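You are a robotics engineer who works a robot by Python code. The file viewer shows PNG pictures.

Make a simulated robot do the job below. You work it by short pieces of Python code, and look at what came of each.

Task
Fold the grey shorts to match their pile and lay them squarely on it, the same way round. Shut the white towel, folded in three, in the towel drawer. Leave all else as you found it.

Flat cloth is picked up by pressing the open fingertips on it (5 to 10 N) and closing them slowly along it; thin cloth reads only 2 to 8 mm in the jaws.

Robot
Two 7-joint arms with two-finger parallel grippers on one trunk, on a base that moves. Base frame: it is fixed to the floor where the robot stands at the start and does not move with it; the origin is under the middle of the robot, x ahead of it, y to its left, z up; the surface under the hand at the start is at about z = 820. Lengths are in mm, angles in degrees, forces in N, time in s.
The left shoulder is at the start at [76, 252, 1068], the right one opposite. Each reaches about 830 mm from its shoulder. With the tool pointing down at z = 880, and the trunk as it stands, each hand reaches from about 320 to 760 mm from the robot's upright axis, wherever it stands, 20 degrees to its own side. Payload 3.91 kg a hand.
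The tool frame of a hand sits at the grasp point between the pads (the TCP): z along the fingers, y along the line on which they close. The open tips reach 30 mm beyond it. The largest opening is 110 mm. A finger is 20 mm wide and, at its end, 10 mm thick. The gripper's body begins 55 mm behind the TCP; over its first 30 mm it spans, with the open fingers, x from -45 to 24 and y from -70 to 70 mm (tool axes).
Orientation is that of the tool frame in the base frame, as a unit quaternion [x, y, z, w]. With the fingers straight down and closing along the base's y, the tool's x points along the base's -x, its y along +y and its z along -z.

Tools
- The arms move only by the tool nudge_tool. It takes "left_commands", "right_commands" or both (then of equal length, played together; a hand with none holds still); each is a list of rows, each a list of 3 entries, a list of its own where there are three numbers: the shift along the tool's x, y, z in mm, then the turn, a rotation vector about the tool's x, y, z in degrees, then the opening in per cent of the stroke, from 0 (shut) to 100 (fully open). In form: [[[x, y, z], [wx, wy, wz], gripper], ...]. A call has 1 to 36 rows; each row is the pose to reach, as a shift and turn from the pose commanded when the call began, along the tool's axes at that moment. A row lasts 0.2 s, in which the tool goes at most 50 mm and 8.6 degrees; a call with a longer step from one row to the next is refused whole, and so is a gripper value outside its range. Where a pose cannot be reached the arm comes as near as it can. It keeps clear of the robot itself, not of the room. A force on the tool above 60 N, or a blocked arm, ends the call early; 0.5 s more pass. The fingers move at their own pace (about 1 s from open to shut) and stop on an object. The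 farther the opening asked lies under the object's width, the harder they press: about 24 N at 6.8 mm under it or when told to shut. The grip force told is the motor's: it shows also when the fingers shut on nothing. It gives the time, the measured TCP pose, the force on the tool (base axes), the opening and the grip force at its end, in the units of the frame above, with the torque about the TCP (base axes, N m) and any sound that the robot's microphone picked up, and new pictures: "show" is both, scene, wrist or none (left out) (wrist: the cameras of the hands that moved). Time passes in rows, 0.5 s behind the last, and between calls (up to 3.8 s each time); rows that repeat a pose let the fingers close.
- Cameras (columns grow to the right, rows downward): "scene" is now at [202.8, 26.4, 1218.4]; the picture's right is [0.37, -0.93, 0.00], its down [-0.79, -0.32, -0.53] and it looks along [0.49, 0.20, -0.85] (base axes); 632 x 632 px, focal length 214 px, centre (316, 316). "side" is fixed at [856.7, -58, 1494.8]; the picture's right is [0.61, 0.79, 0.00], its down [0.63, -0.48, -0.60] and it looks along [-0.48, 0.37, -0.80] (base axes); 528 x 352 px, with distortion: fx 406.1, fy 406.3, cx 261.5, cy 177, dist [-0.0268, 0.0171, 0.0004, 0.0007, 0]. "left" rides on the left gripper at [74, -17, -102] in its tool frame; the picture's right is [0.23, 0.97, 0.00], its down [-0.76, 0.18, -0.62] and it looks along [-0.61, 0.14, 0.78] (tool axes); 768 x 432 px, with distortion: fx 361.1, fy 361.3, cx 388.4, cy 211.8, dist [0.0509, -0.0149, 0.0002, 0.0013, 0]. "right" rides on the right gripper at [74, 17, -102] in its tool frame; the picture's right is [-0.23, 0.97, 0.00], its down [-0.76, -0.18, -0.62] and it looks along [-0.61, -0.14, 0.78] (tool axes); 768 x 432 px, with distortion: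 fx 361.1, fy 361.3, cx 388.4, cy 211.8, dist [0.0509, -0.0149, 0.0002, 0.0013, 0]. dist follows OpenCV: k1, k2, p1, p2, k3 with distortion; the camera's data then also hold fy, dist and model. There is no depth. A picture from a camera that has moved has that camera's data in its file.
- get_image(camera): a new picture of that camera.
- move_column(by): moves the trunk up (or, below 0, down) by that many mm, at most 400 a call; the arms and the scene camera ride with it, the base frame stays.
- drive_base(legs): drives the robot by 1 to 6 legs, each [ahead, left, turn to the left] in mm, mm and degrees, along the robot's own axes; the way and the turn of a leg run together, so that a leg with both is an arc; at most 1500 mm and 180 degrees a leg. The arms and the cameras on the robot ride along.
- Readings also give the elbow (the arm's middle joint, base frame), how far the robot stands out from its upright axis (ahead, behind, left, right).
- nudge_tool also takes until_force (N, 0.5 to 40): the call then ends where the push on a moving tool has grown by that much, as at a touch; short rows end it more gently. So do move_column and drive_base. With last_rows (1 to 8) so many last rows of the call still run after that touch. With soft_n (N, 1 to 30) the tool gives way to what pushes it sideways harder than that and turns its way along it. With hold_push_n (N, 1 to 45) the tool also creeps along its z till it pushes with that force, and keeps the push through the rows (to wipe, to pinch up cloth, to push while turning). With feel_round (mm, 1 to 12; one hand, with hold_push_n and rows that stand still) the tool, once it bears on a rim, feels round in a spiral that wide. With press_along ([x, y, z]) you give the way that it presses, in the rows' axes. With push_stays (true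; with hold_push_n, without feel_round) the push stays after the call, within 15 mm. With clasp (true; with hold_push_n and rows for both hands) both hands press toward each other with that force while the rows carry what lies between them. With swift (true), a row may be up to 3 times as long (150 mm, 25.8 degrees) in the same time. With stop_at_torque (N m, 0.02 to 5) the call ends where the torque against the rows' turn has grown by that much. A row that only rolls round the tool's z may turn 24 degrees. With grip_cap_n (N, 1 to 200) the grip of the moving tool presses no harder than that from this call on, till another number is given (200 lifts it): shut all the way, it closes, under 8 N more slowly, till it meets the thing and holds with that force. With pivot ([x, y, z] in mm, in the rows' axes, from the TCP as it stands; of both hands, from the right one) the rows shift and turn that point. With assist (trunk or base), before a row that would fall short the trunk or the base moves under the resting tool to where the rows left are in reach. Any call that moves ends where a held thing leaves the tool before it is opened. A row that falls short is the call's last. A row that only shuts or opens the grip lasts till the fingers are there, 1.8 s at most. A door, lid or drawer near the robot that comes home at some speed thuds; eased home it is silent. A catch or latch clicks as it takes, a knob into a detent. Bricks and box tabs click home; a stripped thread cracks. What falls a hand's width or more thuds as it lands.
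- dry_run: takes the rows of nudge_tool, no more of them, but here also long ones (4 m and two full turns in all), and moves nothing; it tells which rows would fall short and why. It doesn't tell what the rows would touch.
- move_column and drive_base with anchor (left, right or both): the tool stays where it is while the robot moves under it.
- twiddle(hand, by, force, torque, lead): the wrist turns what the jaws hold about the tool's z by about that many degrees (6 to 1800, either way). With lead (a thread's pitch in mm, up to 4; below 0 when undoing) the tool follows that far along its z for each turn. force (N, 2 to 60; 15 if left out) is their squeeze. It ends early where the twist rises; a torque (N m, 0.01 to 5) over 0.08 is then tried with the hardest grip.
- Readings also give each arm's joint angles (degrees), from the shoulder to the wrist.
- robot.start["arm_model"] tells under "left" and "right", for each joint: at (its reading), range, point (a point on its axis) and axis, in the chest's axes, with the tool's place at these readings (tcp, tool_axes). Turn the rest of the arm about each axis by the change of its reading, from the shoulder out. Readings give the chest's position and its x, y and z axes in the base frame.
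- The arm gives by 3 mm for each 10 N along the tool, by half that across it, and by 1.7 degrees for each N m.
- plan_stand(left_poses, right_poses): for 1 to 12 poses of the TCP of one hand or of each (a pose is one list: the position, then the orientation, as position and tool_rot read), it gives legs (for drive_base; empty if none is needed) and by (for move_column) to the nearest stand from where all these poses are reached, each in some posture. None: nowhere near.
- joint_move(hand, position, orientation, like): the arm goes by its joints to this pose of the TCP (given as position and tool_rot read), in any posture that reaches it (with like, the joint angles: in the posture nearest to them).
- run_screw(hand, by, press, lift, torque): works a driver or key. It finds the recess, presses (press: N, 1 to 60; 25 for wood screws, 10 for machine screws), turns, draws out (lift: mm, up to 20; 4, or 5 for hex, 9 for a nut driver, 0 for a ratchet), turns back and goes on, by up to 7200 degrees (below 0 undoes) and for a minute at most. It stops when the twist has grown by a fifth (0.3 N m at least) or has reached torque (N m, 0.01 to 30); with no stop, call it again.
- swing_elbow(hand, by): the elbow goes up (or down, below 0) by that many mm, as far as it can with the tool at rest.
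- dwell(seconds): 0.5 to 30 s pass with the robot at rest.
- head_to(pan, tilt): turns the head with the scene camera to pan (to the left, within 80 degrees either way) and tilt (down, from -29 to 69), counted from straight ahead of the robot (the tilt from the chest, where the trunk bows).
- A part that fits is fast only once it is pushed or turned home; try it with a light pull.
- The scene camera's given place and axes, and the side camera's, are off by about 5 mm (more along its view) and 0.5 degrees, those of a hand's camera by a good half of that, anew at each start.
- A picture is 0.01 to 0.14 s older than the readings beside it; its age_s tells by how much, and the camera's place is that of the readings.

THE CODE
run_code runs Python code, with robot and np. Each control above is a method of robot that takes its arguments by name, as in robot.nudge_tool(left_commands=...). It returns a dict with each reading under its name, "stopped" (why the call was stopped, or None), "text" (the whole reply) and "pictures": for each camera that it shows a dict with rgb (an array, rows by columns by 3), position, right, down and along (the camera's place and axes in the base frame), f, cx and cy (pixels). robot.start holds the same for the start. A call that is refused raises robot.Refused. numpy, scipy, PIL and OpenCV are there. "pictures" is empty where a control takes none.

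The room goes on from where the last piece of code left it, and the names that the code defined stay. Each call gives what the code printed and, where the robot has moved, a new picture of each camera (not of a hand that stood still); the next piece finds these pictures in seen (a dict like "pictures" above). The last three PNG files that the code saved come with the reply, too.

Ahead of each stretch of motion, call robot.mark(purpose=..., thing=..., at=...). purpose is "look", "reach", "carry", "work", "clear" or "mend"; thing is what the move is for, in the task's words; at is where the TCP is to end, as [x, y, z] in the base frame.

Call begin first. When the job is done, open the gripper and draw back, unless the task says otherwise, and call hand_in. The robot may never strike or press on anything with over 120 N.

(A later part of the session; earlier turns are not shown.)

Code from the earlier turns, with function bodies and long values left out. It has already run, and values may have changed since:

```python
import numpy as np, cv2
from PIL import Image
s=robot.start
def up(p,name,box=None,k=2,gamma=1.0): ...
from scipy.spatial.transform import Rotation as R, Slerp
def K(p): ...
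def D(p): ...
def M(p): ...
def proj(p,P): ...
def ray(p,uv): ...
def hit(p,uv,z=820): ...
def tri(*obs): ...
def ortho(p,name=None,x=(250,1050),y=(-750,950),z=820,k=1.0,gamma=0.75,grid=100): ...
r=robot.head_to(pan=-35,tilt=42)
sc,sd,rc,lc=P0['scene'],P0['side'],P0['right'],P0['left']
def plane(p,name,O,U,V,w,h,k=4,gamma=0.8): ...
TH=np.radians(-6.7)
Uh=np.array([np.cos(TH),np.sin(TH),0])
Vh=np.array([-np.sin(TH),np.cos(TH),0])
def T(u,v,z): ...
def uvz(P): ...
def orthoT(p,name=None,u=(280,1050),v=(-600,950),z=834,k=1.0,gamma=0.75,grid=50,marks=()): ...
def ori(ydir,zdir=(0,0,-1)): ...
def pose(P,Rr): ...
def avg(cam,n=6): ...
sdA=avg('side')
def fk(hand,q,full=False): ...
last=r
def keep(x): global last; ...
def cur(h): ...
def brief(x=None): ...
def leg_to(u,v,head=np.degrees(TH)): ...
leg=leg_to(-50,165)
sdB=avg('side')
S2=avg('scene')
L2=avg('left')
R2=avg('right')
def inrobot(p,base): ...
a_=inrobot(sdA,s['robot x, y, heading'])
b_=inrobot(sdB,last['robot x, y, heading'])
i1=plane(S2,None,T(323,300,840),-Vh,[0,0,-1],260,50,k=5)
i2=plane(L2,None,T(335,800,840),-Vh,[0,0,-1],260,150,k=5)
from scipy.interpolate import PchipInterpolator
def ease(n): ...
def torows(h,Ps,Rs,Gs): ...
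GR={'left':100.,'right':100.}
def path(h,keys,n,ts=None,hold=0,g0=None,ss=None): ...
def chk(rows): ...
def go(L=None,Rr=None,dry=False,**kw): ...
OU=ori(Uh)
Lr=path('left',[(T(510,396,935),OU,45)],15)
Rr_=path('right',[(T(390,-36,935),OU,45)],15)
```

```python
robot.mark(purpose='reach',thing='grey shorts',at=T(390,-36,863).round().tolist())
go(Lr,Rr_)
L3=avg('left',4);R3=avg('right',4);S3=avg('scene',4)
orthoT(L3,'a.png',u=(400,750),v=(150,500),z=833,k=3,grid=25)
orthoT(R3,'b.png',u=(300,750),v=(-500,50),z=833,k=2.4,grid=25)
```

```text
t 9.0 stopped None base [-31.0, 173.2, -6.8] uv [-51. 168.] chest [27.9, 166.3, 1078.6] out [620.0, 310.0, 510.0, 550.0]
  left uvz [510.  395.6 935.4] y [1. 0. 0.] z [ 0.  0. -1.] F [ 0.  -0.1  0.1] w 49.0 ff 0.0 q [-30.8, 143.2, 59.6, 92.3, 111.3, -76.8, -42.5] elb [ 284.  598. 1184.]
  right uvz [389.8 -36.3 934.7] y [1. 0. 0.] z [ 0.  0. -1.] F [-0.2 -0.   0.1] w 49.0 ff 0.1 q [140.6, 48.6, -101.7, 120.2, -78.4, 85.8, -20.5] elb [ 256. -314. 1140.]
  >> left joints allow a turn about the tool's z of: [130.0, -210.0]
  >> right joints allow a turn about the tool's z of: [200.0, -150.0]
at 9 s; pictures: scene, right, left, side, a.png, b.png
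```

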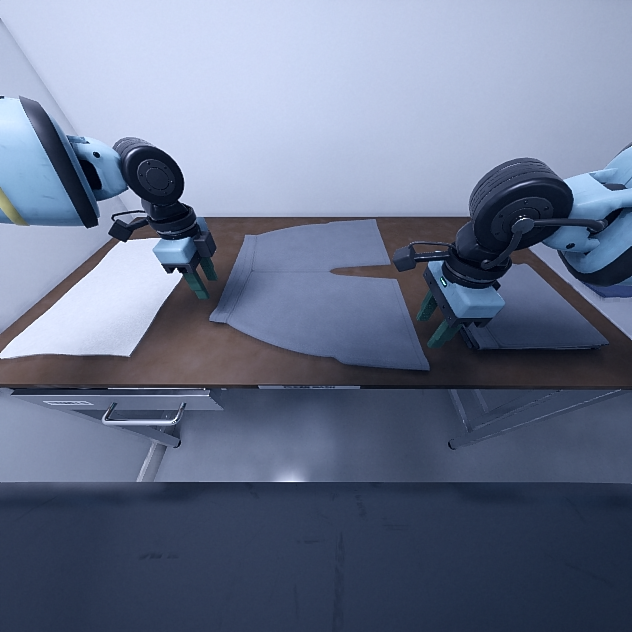

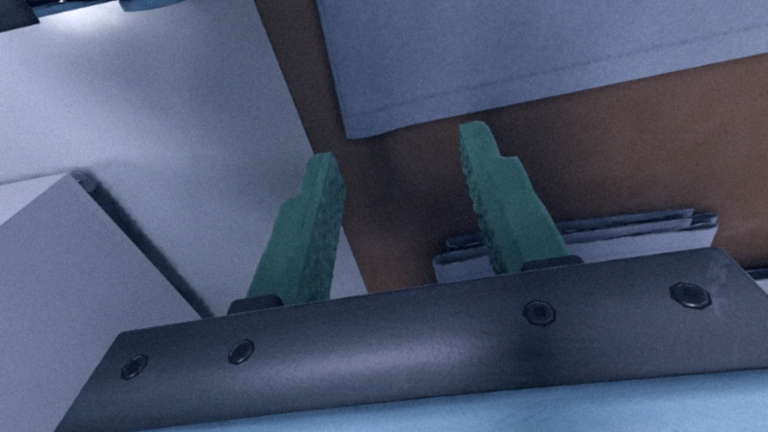

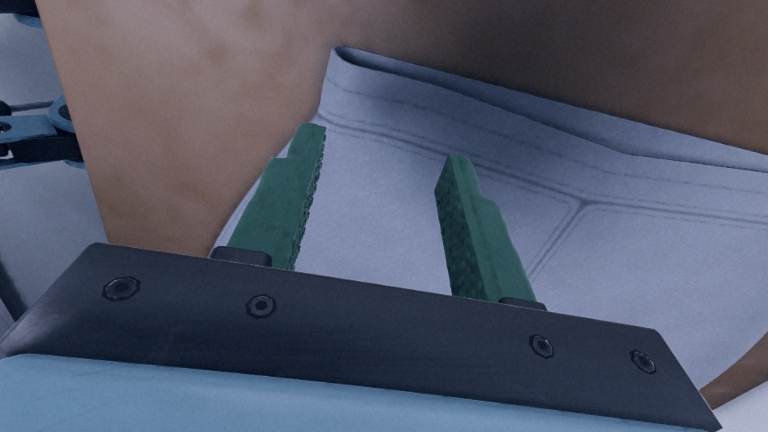

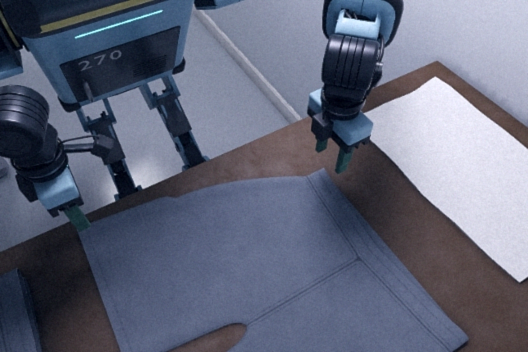

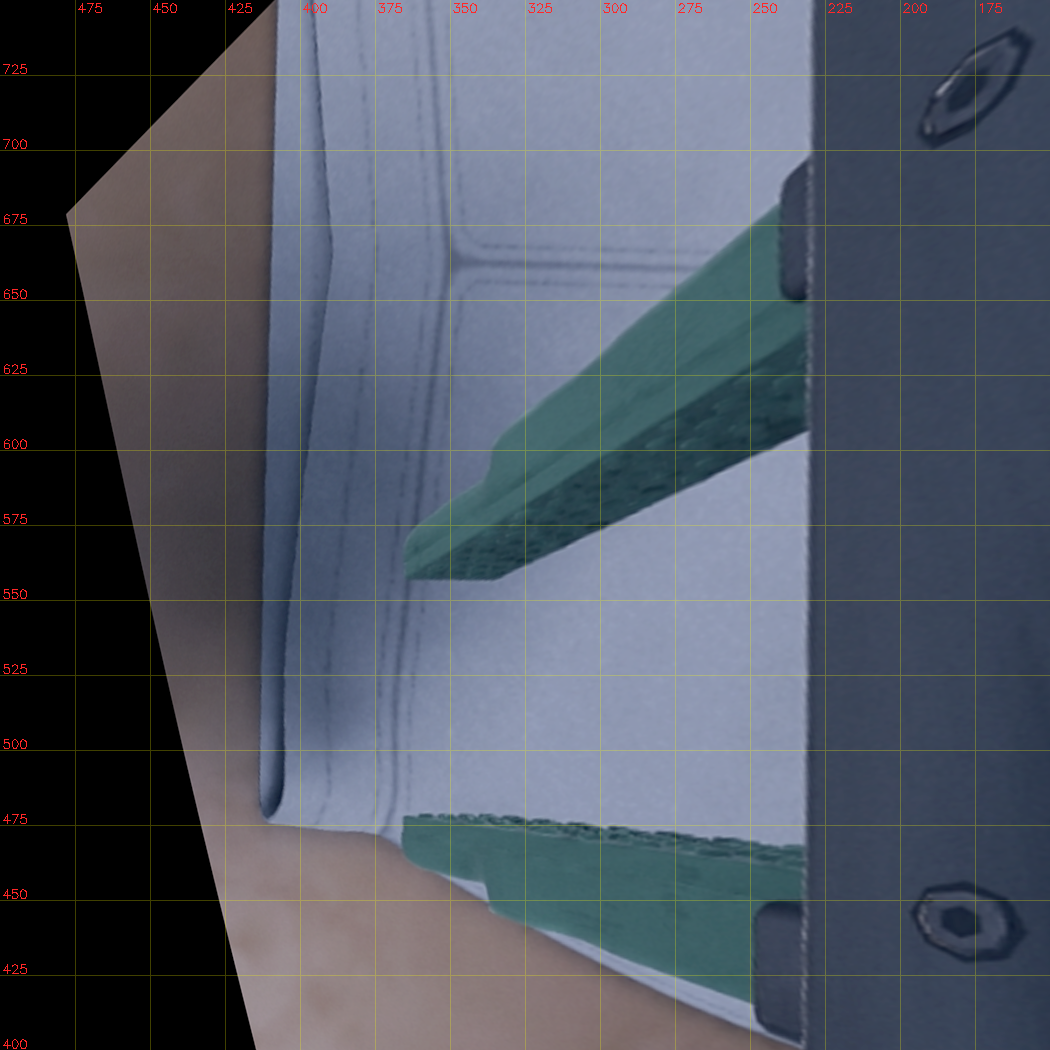

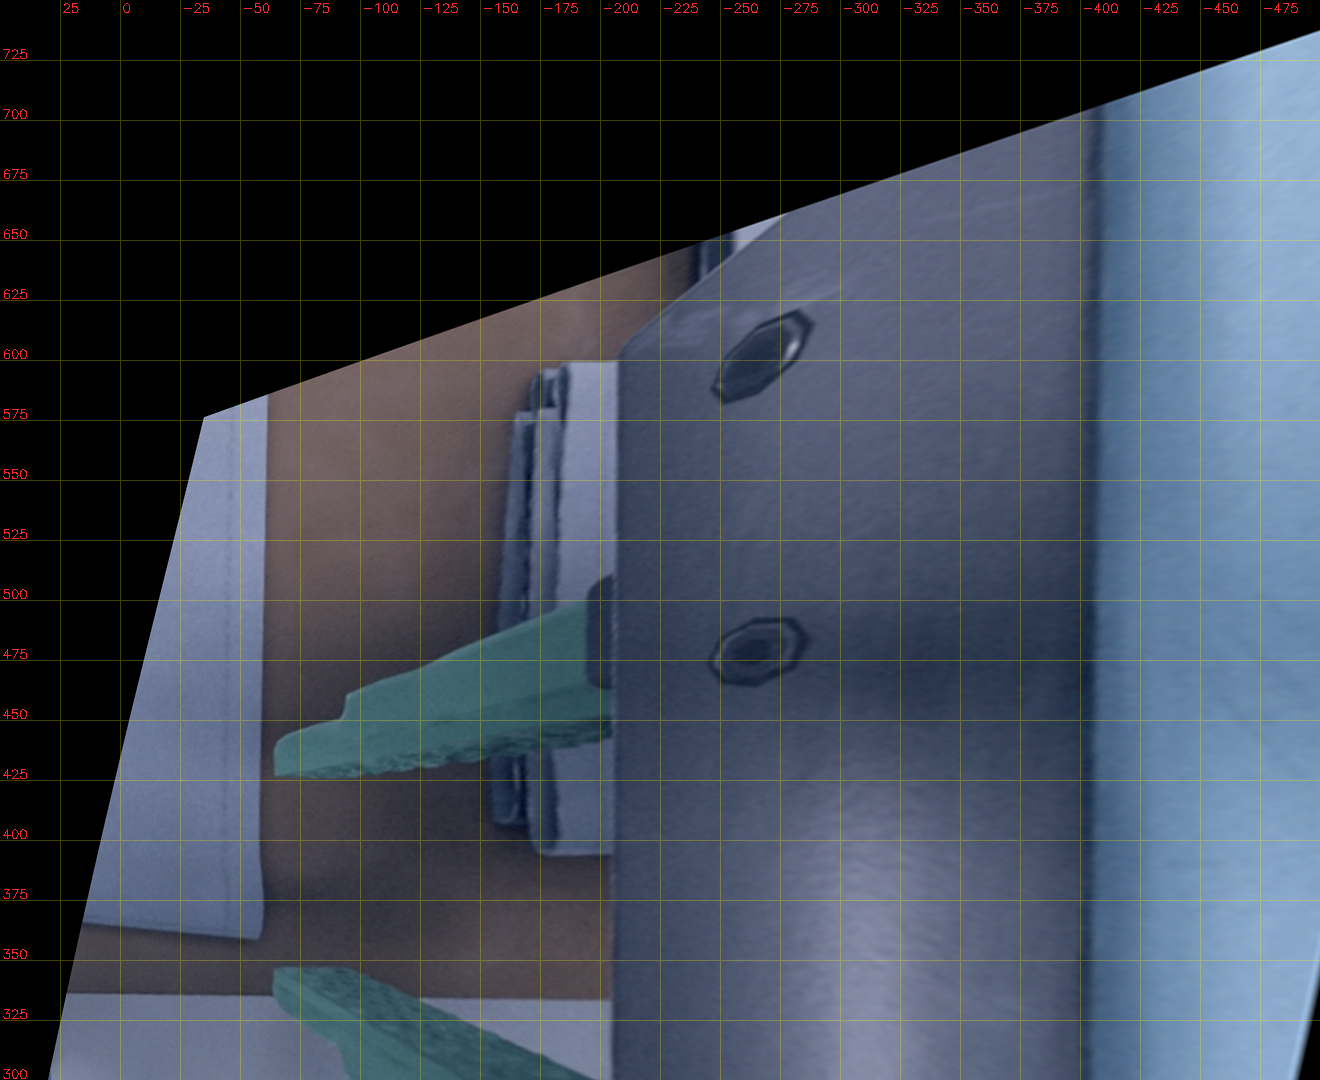

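```python
sd3=avg('side')
up(sd3,'a.png',(0,60,200,260),5,0.6)
up(R3,'b.png',(0,0,400,432),2.6,0.7)
for px in [(85,182),(70,173),(205,315),(0,185),(0,222)]:
    print(px,[uvz(hit(R3,px,z)).round(0).tolist() for z in (0,100,300,500,700)])
for px in [(6,172),(3,155)]:
    print(px,[uvz(hit(sd3,px,z)).round(0).tolist() for z in (0,100,300,500,700)])
X,e=tri((R3,(347,139)),(S2,(429.5,370)),(sd,(76.5,228.5)));print(uvz(X),e)
X,e=tri((L3,(581,204)),(R2,(577,211)),(sd,(358.5,259)),(rc,(692,185)));print(uvz(X),e)
X,e=tri((R2,(397,239)),(rc,(466.3,199.7)),(sd,(246,326)),(S2,(330,270.5)));print(uvz(X),e)
```

```text
(85, 182) [[-734.0, -410.0, 0.0], [-624.0, -367.0, 100.0], [-404.0, -280.0, 300.0], [-184.0, -194.0, 500.0], [36.0, -108.0, 700.0]]
(70, 173) [[-755.0, -369.0, 0.0], [-643.0, -330.0, 100.0], [-419.0, -251.0, 300.0], [-195.0, -173.0, 500.0], [29.0, -95.0, 700.0]]
(205, 315) [[-737.0, -1164.0, 0.0], [-627.0, -1049.0, 100.0], [-406.0, -817.0, 300.0], [-186.0, -585.0, 500.0], [35.0, -353.0, 700.0]]
(0, 185) [[-1010.0, -359.0, 0.0], [-874.0, -321.0, 100.0], [-600.0, -244.0, 300.0], [-327.0, -168.0, 500.0], [-54.0, -92.0, 700.0]]
(0, 222) [[-1147.0, -492.0, 0.0], [-997.0, -441.0, 100.0], [-697.0, -339.0, 300.0], [-398.0, -237.0, 500.0], [-98.0, -135.0, 700.0]]
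(6, 172) [[-756.0, -398.0, 0.0], [-648.0, -369.0, 100.0], [-432.0, -310.0, 300.0], [-216.0, -251.0, 500.0], [-0.0, -192.0, 700.0]]
(3, 155) [[-874.0, -392.0, 0.0], [-758.0, -363.0, 100.0], [-527.0, -305.0, 300.0], [-295.0, -247.0, 500.0], [-63.0, -189.0, 700.0]]
[356.72977285 -59.63911946 833.709861  ] [2.5952673777981135, 0.9963909382300093, 3.0268566495071547]
[669.97517923 344.3888159  832.79516076] [6.560482921570051, 13.252596858527399, 8.408652393667765, 6.705246820720906]
[669.64967548 126.3933494  829.75235964] [3.2773291088022205, 2.013762763769008, 2.124667407238188, 4.260935025910271]
at 9 s; pictures: a.png, b.png
```

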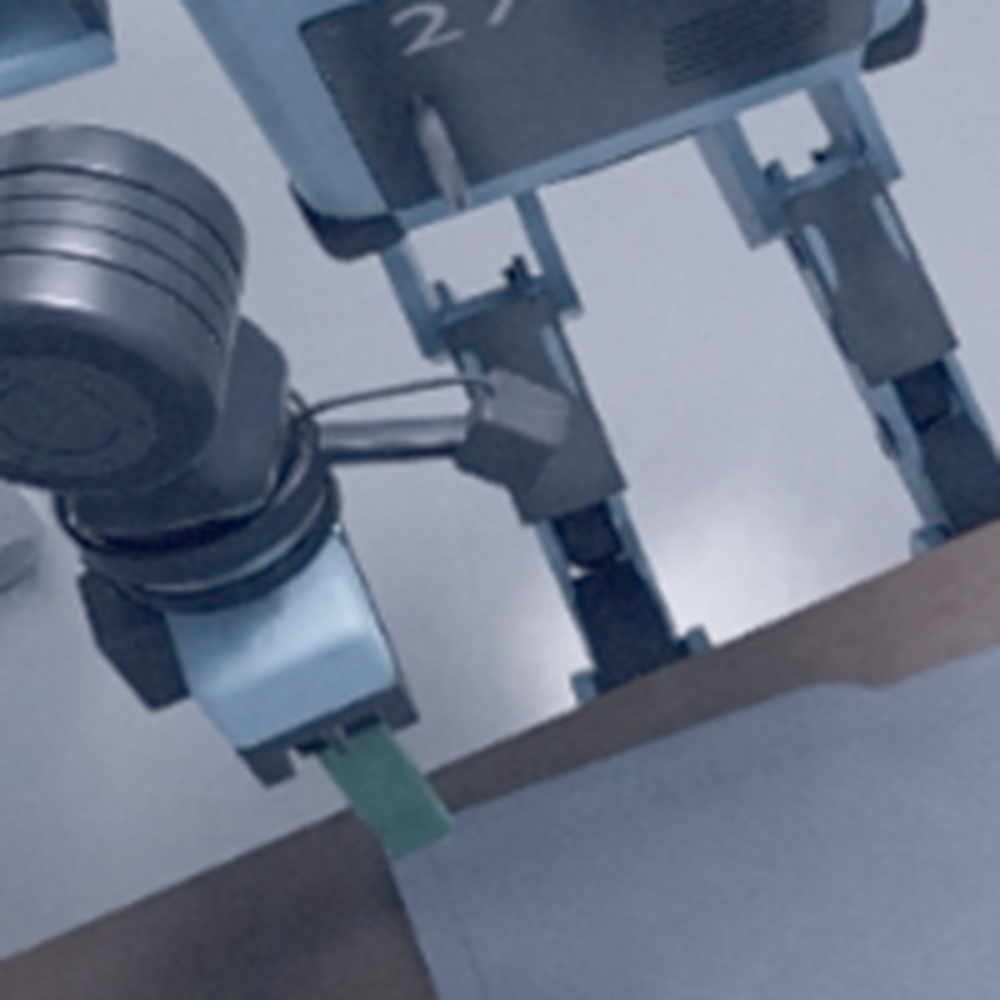

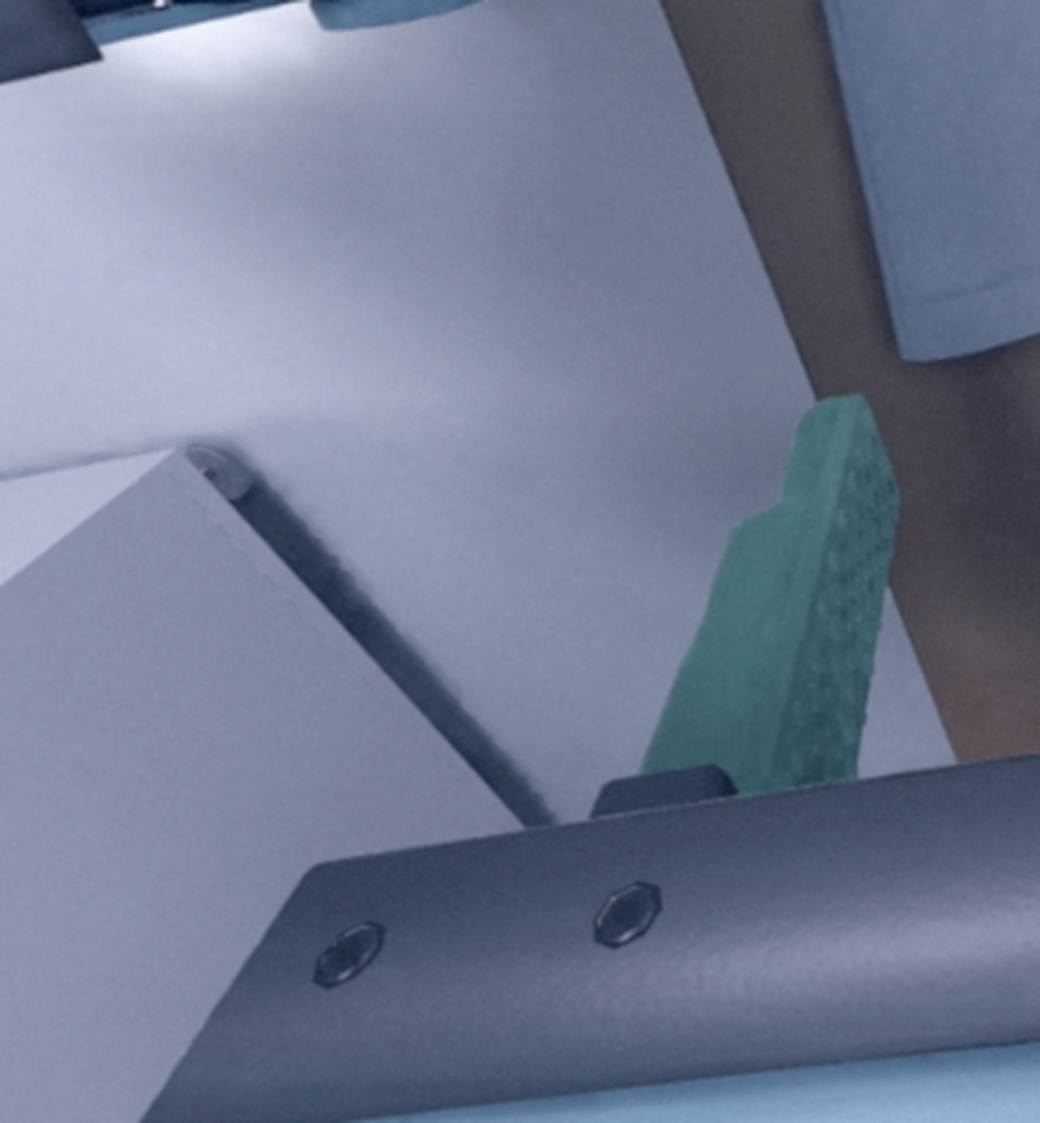

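```python
go(path('left',[(T(511,391,871),OU,45)],5),path('right',[(T(394,-39,871),OU,45)],5))
still=lambda g,n:[[[0,0,0],[0,0,0],g]]*n
go(still(45,6),still(45,6),hold_push_n=7)
```

```text
t 10.5 stopped None base [-31.0, 173.2, -6.8] uv [-51. 168.] chest [28.0, 166.3, 1078.5] out [620.0, 310.0, 510.0, 550.0]
  left uvz [510.9 391.1 870.8] y [ 1.  0. -0.] z [-0.  0. -1.] F [-0.   0.1 -0.1] w 49.0 ff 0.0 q [-38.9, 143.5, 60.6, 92.4, 105.4, -72.6, -40.2] elb [ 298.  597. 1147.]
  right uvz [393.7 -38.8 871. ] y [ 1. -0. -0.] z [-0.  0. -1.] F [ 0.1 -0.3  0.2] w 49.0 ff 0.1 q [133.6, 48.5, -105.2, 120.0, -86.2, 80.6, -19.8] elb [ 262. -315. 1109.]
  >> left joints allow a turn about the tool's z of: [130.0, -210.0]
  >> right joints allow a turn about the tool's z of: [190.0, -150.0]
t 12.0 stopped None base [-31.0, 173.2, -6.8] uv [-51. 168.] chest [27.7, 166.3, 1078.5] out [620.0, 310.0, 510.0, 550.0]
  left uvz [511.3 391.1 854.9] y [ 1.  0. -0.] z [-0.  0. -1.] F [-0.6  0.1  3. ] w 49.0 ff 0.0 q [-40.4, 143.8, 59.8, 92.2, 104.4, -70.9, -39.9] elb [ 302.  595. 1140.]
  right uvz [394.3 -39.2 855.8] y [ 1. -0. -0.] z [-0.  0. -1.] F [ 0.  -0.1  0.1] w 49.0 ff 0.0 q [131.8, 48.3, -105.9, 119.7, -88.2, 79.3, -19.7] elb [ 264. -313. 1102.]
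  >> left joints allow a turn about the tool's z of: [130.0, -210.0]
  >> right joints allow a turn about the tool's z of: [190.0, -150.0]
at 12 s; pictures: scene, right, left, side
```

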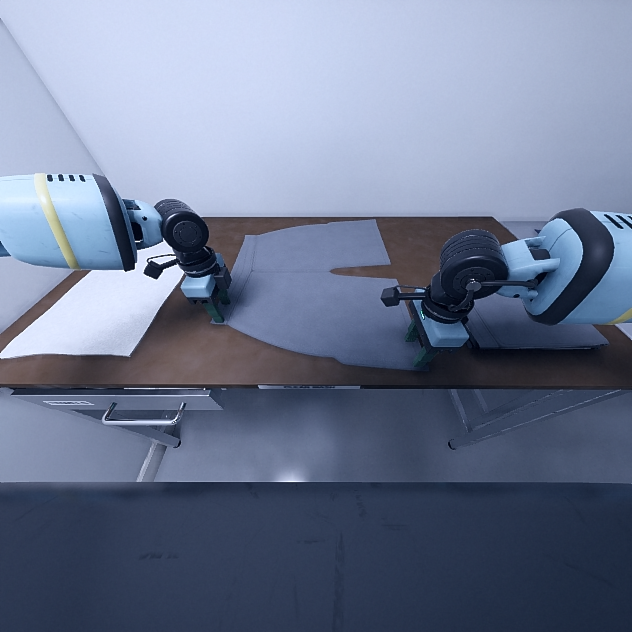

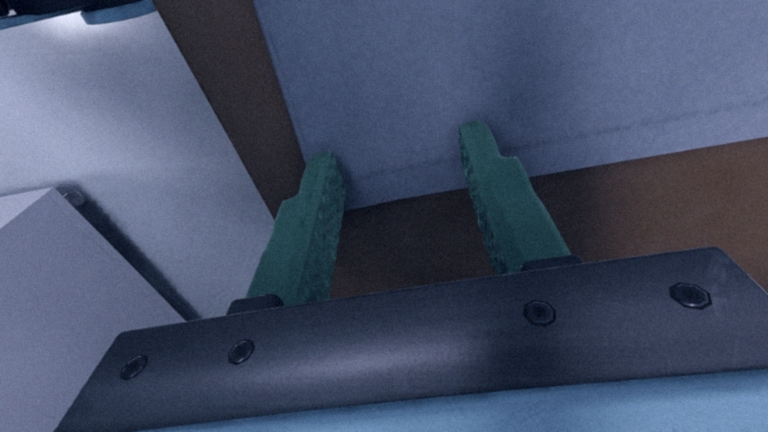

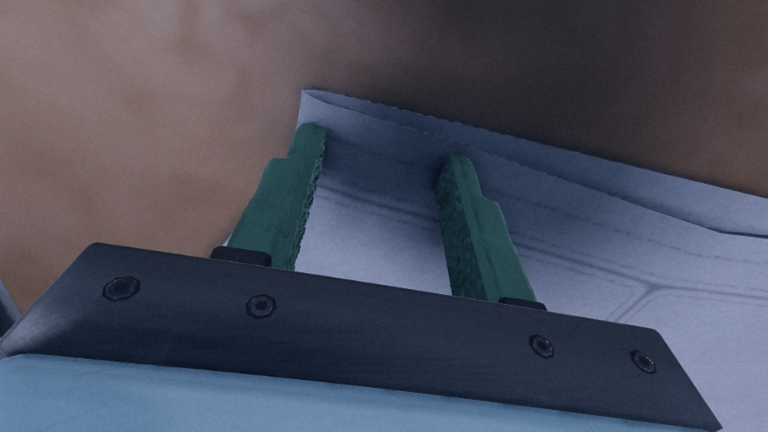

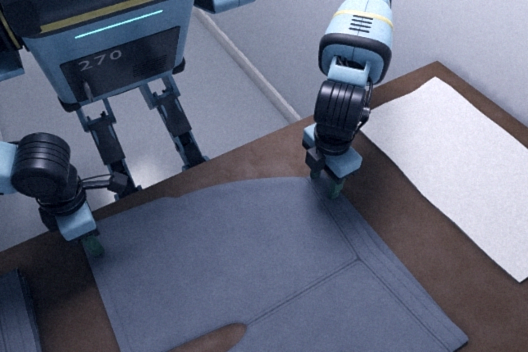

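```python
def pinch(g0,pre=5,step=3.6,post=3):
    gs=[g0]*pre+[round(float(g),1) for g in np.arange(g0-step,3,-step)]+[0]*(1+post)
    return [[[0,0,0],[0,0,0],g] for g in gs]
robot.mark(purpose='work',thing='grey shorts',at=T(394,-39,852).round().tolist())
go(pinch(45,6),pinch(45,6),hold_push_n=7)
```

```text
t 23.4 stopped None base [-31.0, 173.2, -6.8] uv [-51. 168.] chest [27.3, 166.6, 1078.6] out [620.0, 310.0, 510.0, 550.0]
  left uvz [510.9 390.9 854.4] y [ 1. -0. -0.] z [-0.   -0.01 -1.  ] F [-0.4 -1.7  7.4] w 5.9 ff 24.3 q [-40.4, 143.6, 59.8, 92.2, 104.6, -70.4, -40.5] elb [ 301.  596. 1140.]
  right uvz [394.2 -38.5 850.9] y [1. 0. 0.] z [ 0.  0. -1.] F [0.7 1.3 6.7] w 7.4 ff 6.7 q [130.9, 48.1, -105.8, 119.6, -89.2, 79.2, -19.7] elb [ 265. -313. 1098.]
  >> left joints allow a turn about the tool's z of: [130.0, -210.0]
  >> right joints allow a turn about the tool's z of: [190.0, -150.0]
at 23 s; pictures: scene, right, left, side
```

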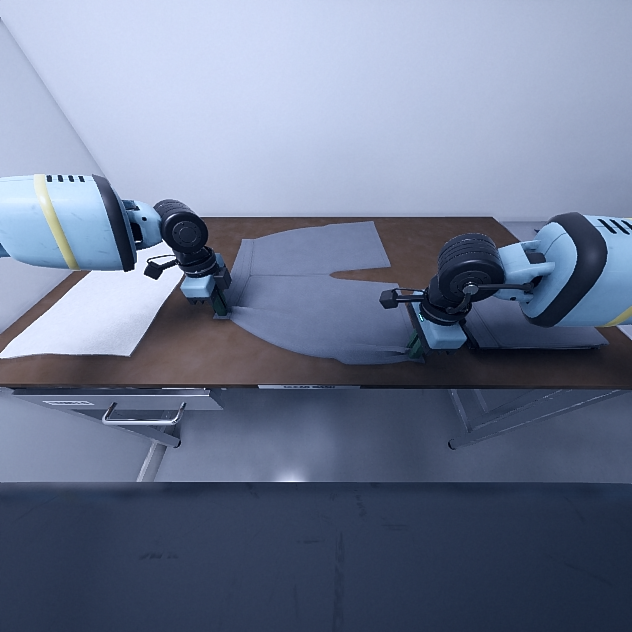

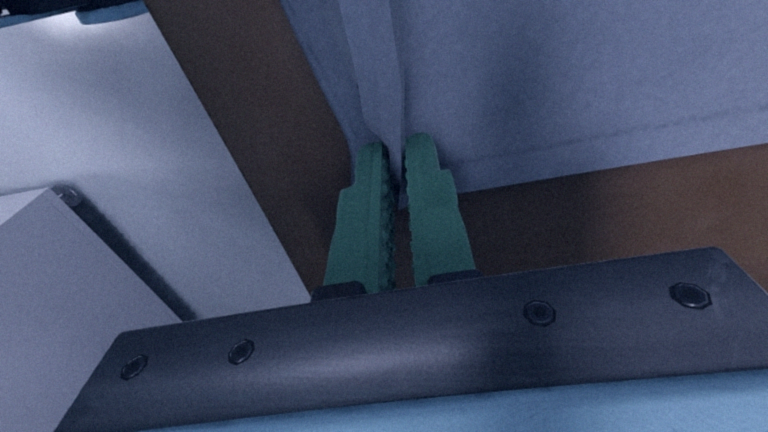

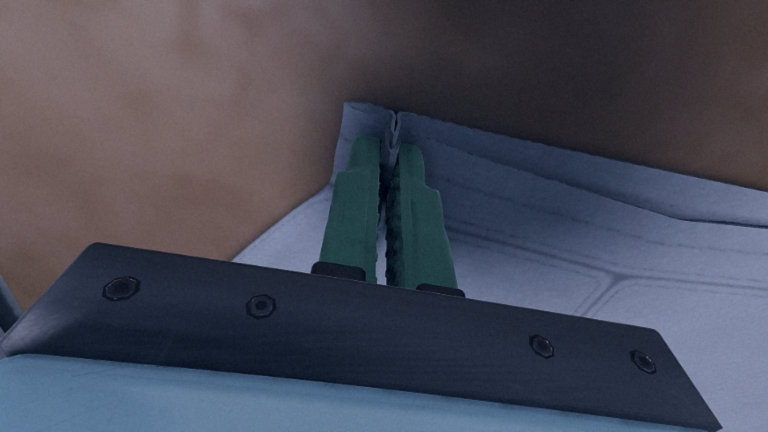

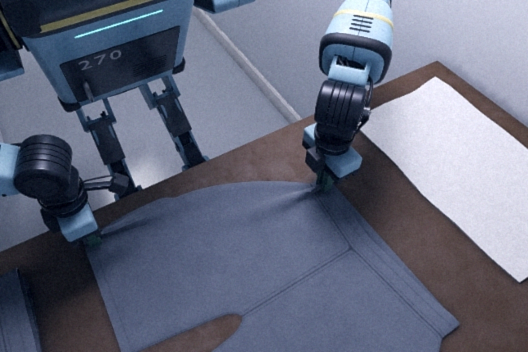

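```python
x=robot.get_image(camera='scene'); print({k:x[k] for k in x if 'grip' in k or 'finger' in k})
b3=inrobot(sd3,last['robot x, y, heading'])
for nm,a,b in [('bottom',(68,111),(183,72)),('panel',(79,102),(173,70)),('stripe',(23,27),(160,-20))]:
    print(nm,[(z,hit(b3,a,z)[:2].round(0).tolist(),hit(b3,b,z)[:2].round(0).tolist()) for z in (700,750,800,850,900)])
ZT=823
S4=avg('scene',4); sd4=avg('side',4)
orthoT(sd4,'a.png',u=(300,1000),v=(-250,500),z=826,k=1.5)
orthoT(S4,'b.png',u=(300,1000),v=(-250,500),z=838,k=1.5)
```

```text
{}
bottom [(700, [-89.0, -169.0], [-80.0, 180.0]), (750, [-26.0, -166.0], [-18.0, 161.0]), (800, [37.0, -164.0], [45.0, 142.0]), (850, [99.0, -161.0], [107.0, 123.0]), (900, [162.0, -158.0], [169.0, 104.0])]
panel [(700, [-110.0, -132.0], [-105.0, 158.0]), (750, [-46.0, -132.0], [-41.0, 140.0]), (800, [18.0, -131.0], [23.0, 122.0]), (850, [82.0, -131.0], [87.0, 104.0]), (900, [146.0, -130.0], [150.0, 87.0])]
stripe [(700, [-590.0, -197.0], [-648.0, 333.0]), (750, [-496.0, -193.0], [-550.0, 304.0]), (800, [-402.0, -188.0], [-452.0, 275.0]), (850, [-307.0, -183.0], [-354.0, 246.0]), (900, [-213.0, -179.0], [-257.0, 218.0])]
at 23 s; pictures: a.png, b.png
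```

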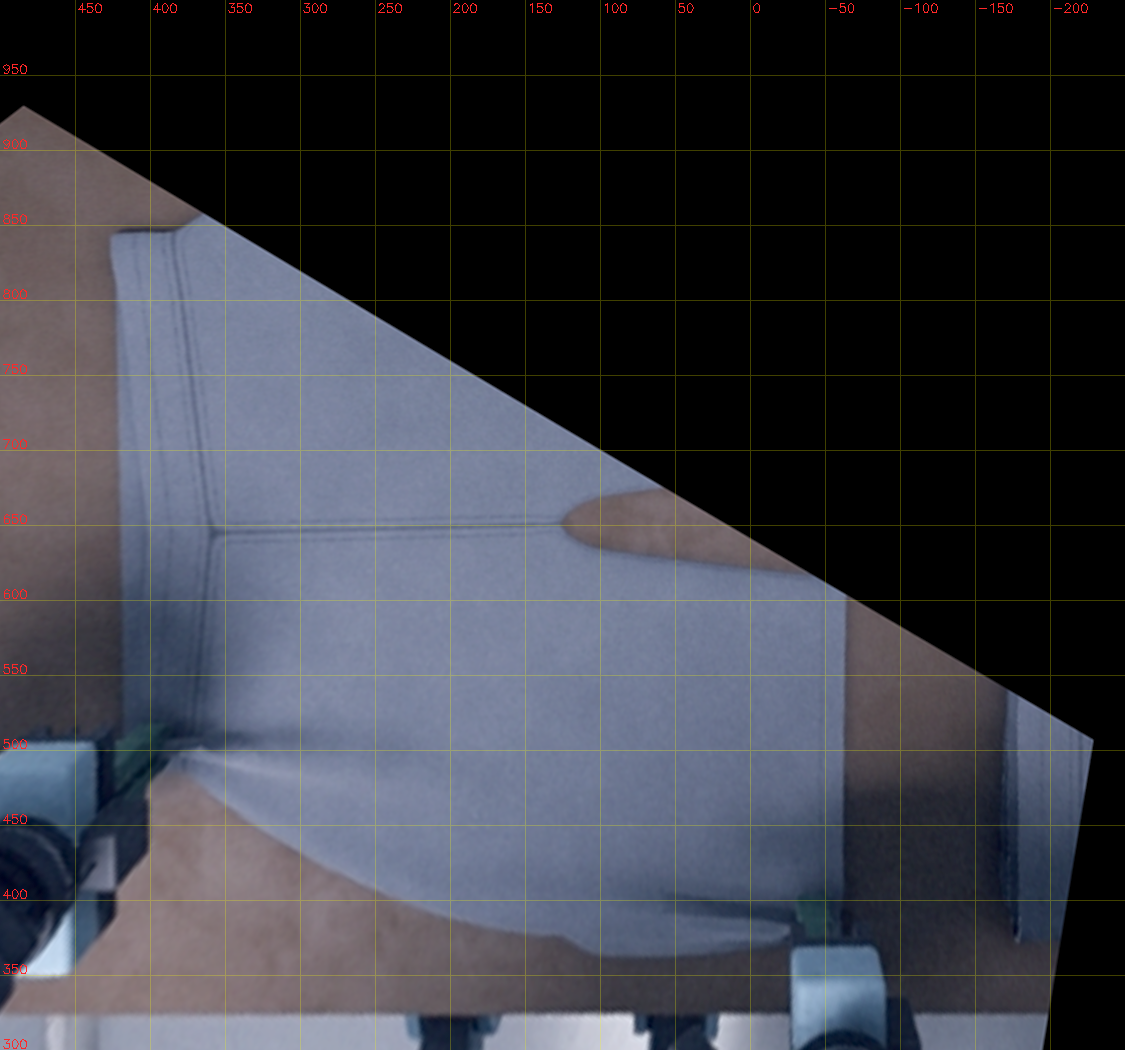

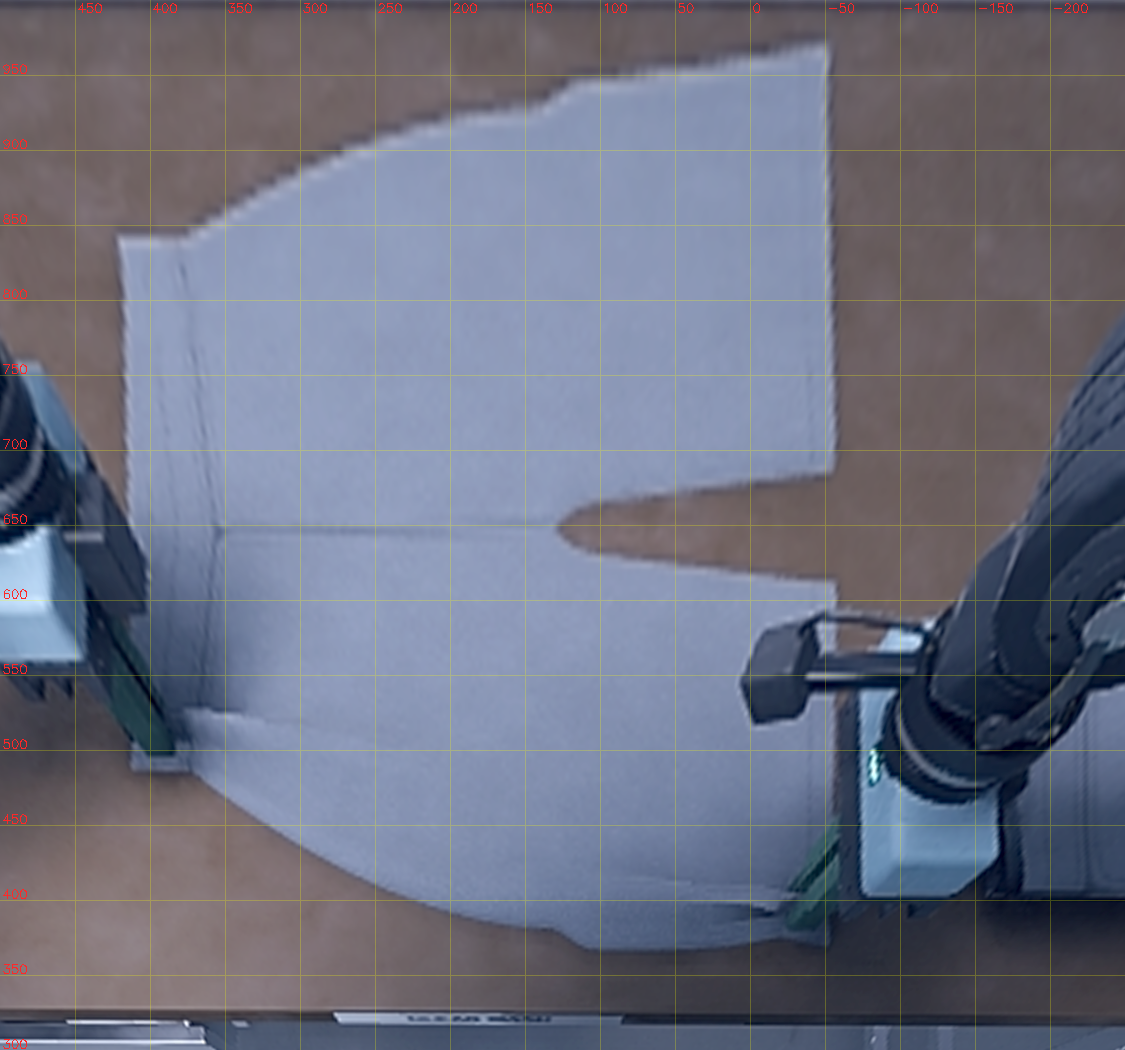

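```python
robot.mark(purpose='work',thing='grey shorts',at=T(310,-37,965).round().tolist())
Lr=path('left',[(T(490,391,872),OU,0),(T(430,390,895),OU,0),(T(412,389,918),OU,0)],12,ts=[0.2,0.65,1])
Rr_=path('right',[(T(374,-38,873),OU,0),(T(318,-37,915),OU,0),(T(310,-36,965),OU,0)],12,ts=[0.2,0.65,1])
x=go(Lr,Rr_,dry=True)
if 'every row' in x['text']:
    go(Lr,Rr_)
    S4=avg('scene',3); sd4=avg('side',3)
    orthoT(sd4,'a.png',u=(250,950),v=(-250,500),z=826,k=1.5)
    orthoT(S4,'b.png',u=(250,950),v=(-250,500),z=838,k=1.5)
```

```text
[(np.float64(17.7), np.float64(0.2)), (np.float64(19.3), np.float64(0.0))]
every row is in reach
t 26.2 stopped None base [-31.0, 173.2, -6.8] uv [-51. 168.] chest [28.3, 166.1, 1077.6] out [520.0, 310.0, 550.0, 570.0]
  left uvz [412.1 388.5 915.1] y [ 1. -0. -0.] z [-0.  0. -1.] F [ 0.1 -0.6 -0.7] w 5.7 ff 24.4 q [-28.2, 134.2, 60.0, 116.3, 105.4, -75.0, -27.0] elb [ 252.  641. 1179.]
  right uvz [310.3 -36.  961.7] y [ 1. -0. -0.] z [-0. -0. -1.] F [ 0.4  0.3 -0.7] w 6.1 ff 3.3 q [143.7, 53.5, -95.8, 134.8, -72.4, 89.4, -9.6] elb [ 232. -334. 1147.]
  >> left joints allow a turn about the tool's z of: [140.0, -200.0]
  >> right joints allow a turn about the tool's z of: [180.0, -160.0]
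at 26 s; pictures: scene, right, left, side, a.png, b.png
```

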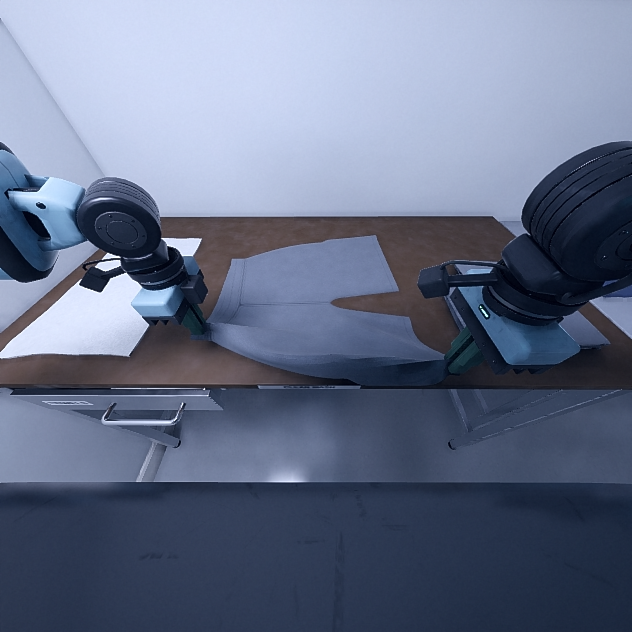

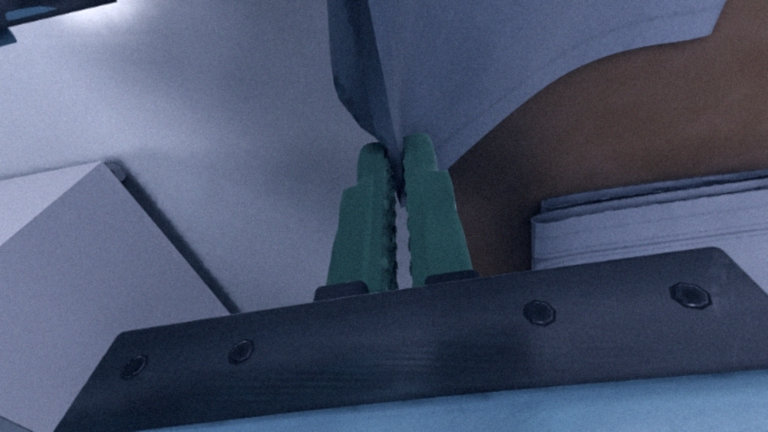

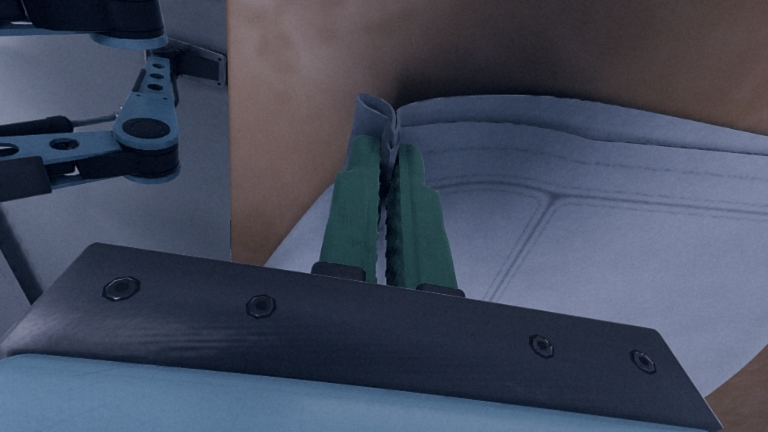

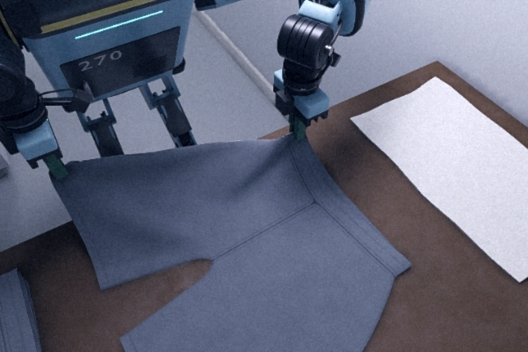

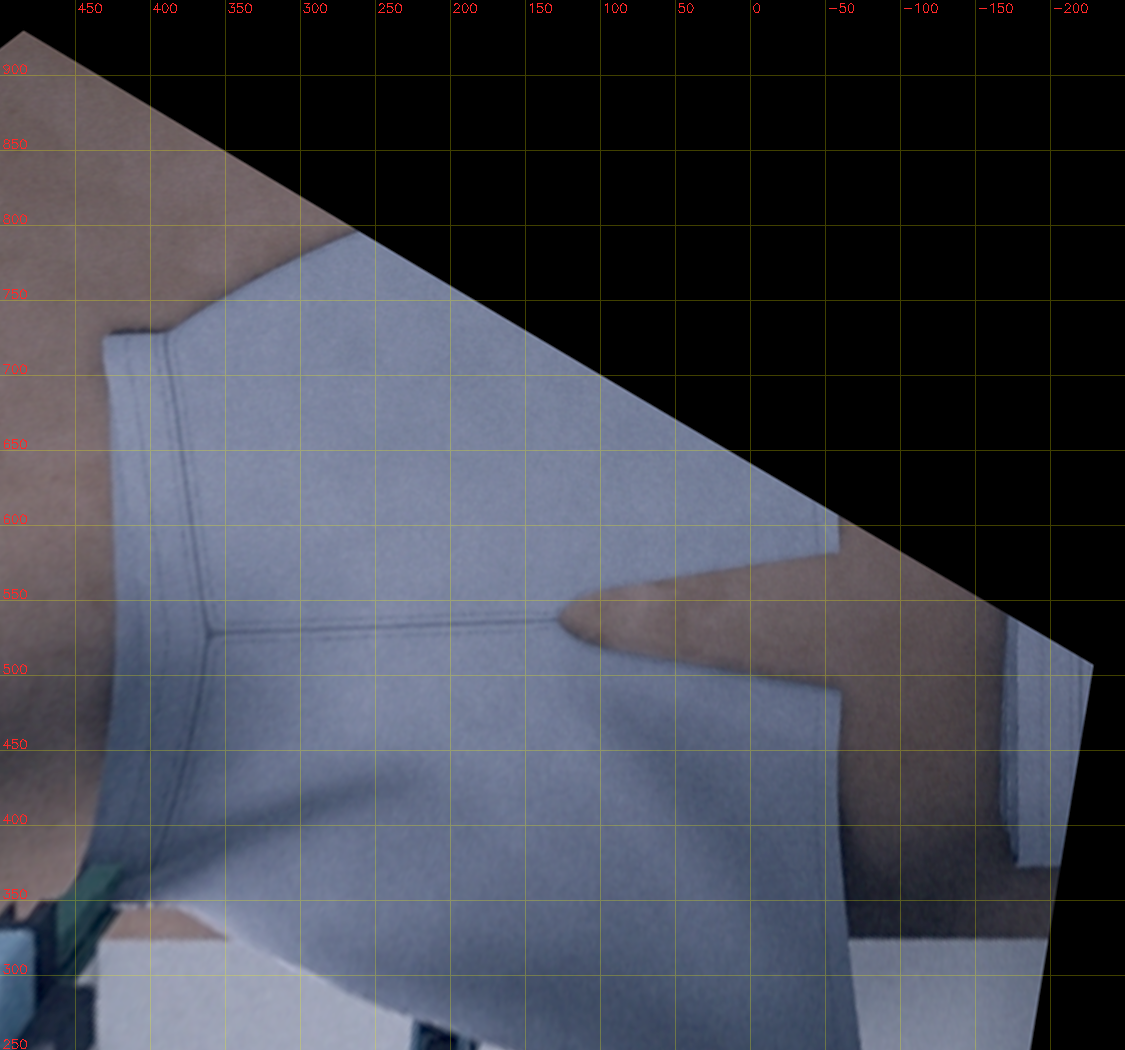

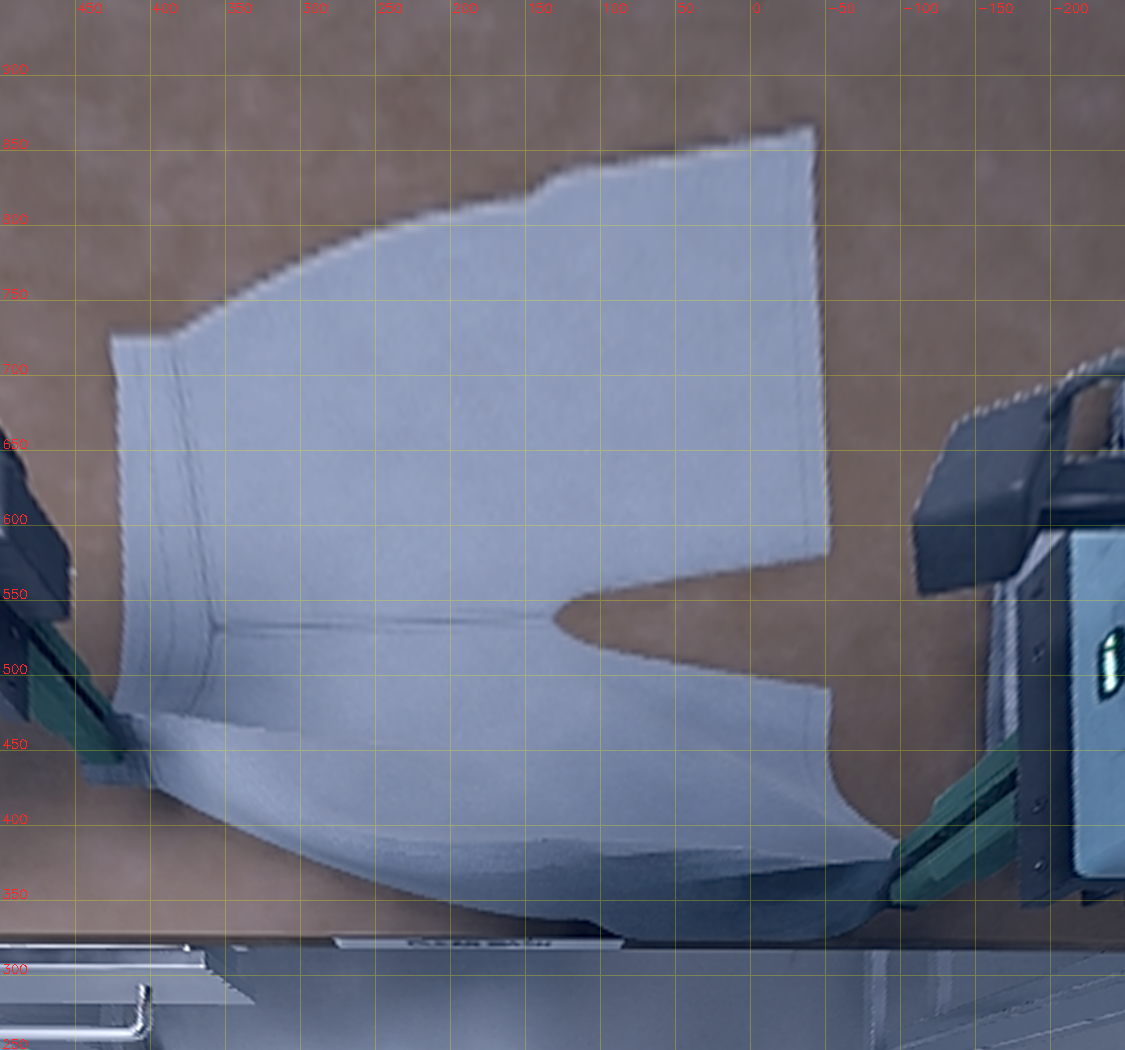

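```python
robot.mark(purpose='work',thing='grey shorts',at=T(535,-36,1095).round().tolist())
Lr=path('left',[(T(438,390,946),OU,0),(T(482,391,974),OU,0),(T(527,392,982),OU,0)],13,ts=[0.33,0.68,1])
Rr_=path('right',[(T(372,-36,1026),OU,0),(T(455,-35,1079),OU,0),(T(535,-34,1095),OU,0)],13,ts=[0.33,0.68,1])
x=go(Lr,Rr_,dry=True)
if 'every row' in x['text']:
    go(Lr,Rr_,grip_cap_n=30)
    S4=avg('scene',3); sd4=avg('side',3)
    orthoT(sd4,'a.png',u=(250,950),v=(-250,500),z=826,k=1.5)
```

```text
[(np.float64(16.2), np.float64(0.1)), (np.float64(30.1), np.float64(0.1))]
every row is in reach
t 29.3 stopped None base [-31.0, 173.2, -6.8] uv [-51. 168.] chest [28.0, 166.5, 1078.8] out [640.0, 310.0, 500.0, 460.0]
  left uvz [527.1 392.4 982.2] y [1.   0.01 0.  ] z [ 0.  0. -1.] F [-0.1 -1.  -0.3] w 5.7 ff 23.7 q [-29.7, 145.4, 63.9, 85.3, 113.8, -83.6, -45.5] elb [ 288.  587. 1194.]
  right uvz [ 534.8  -33.7 1094.2] y [ 1. -0.  0.] z [ 0.   -0.01 -1.  ] F [-0.4  0.8 -0.6] w 6.0 ff 3.0 q [147.3, 28.4, -94.4, 70.9, -71.4, 104.8, -46.0] elb [ 302. -216. 1198.]
  >> left joints allow a turn about the tool's z of: [130.0, -220.0]
  >> right joints allow a turn about the tool's z of: [230.0, -120.0]
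at 31 s; pictures: scene, right, left, side, a.png
```

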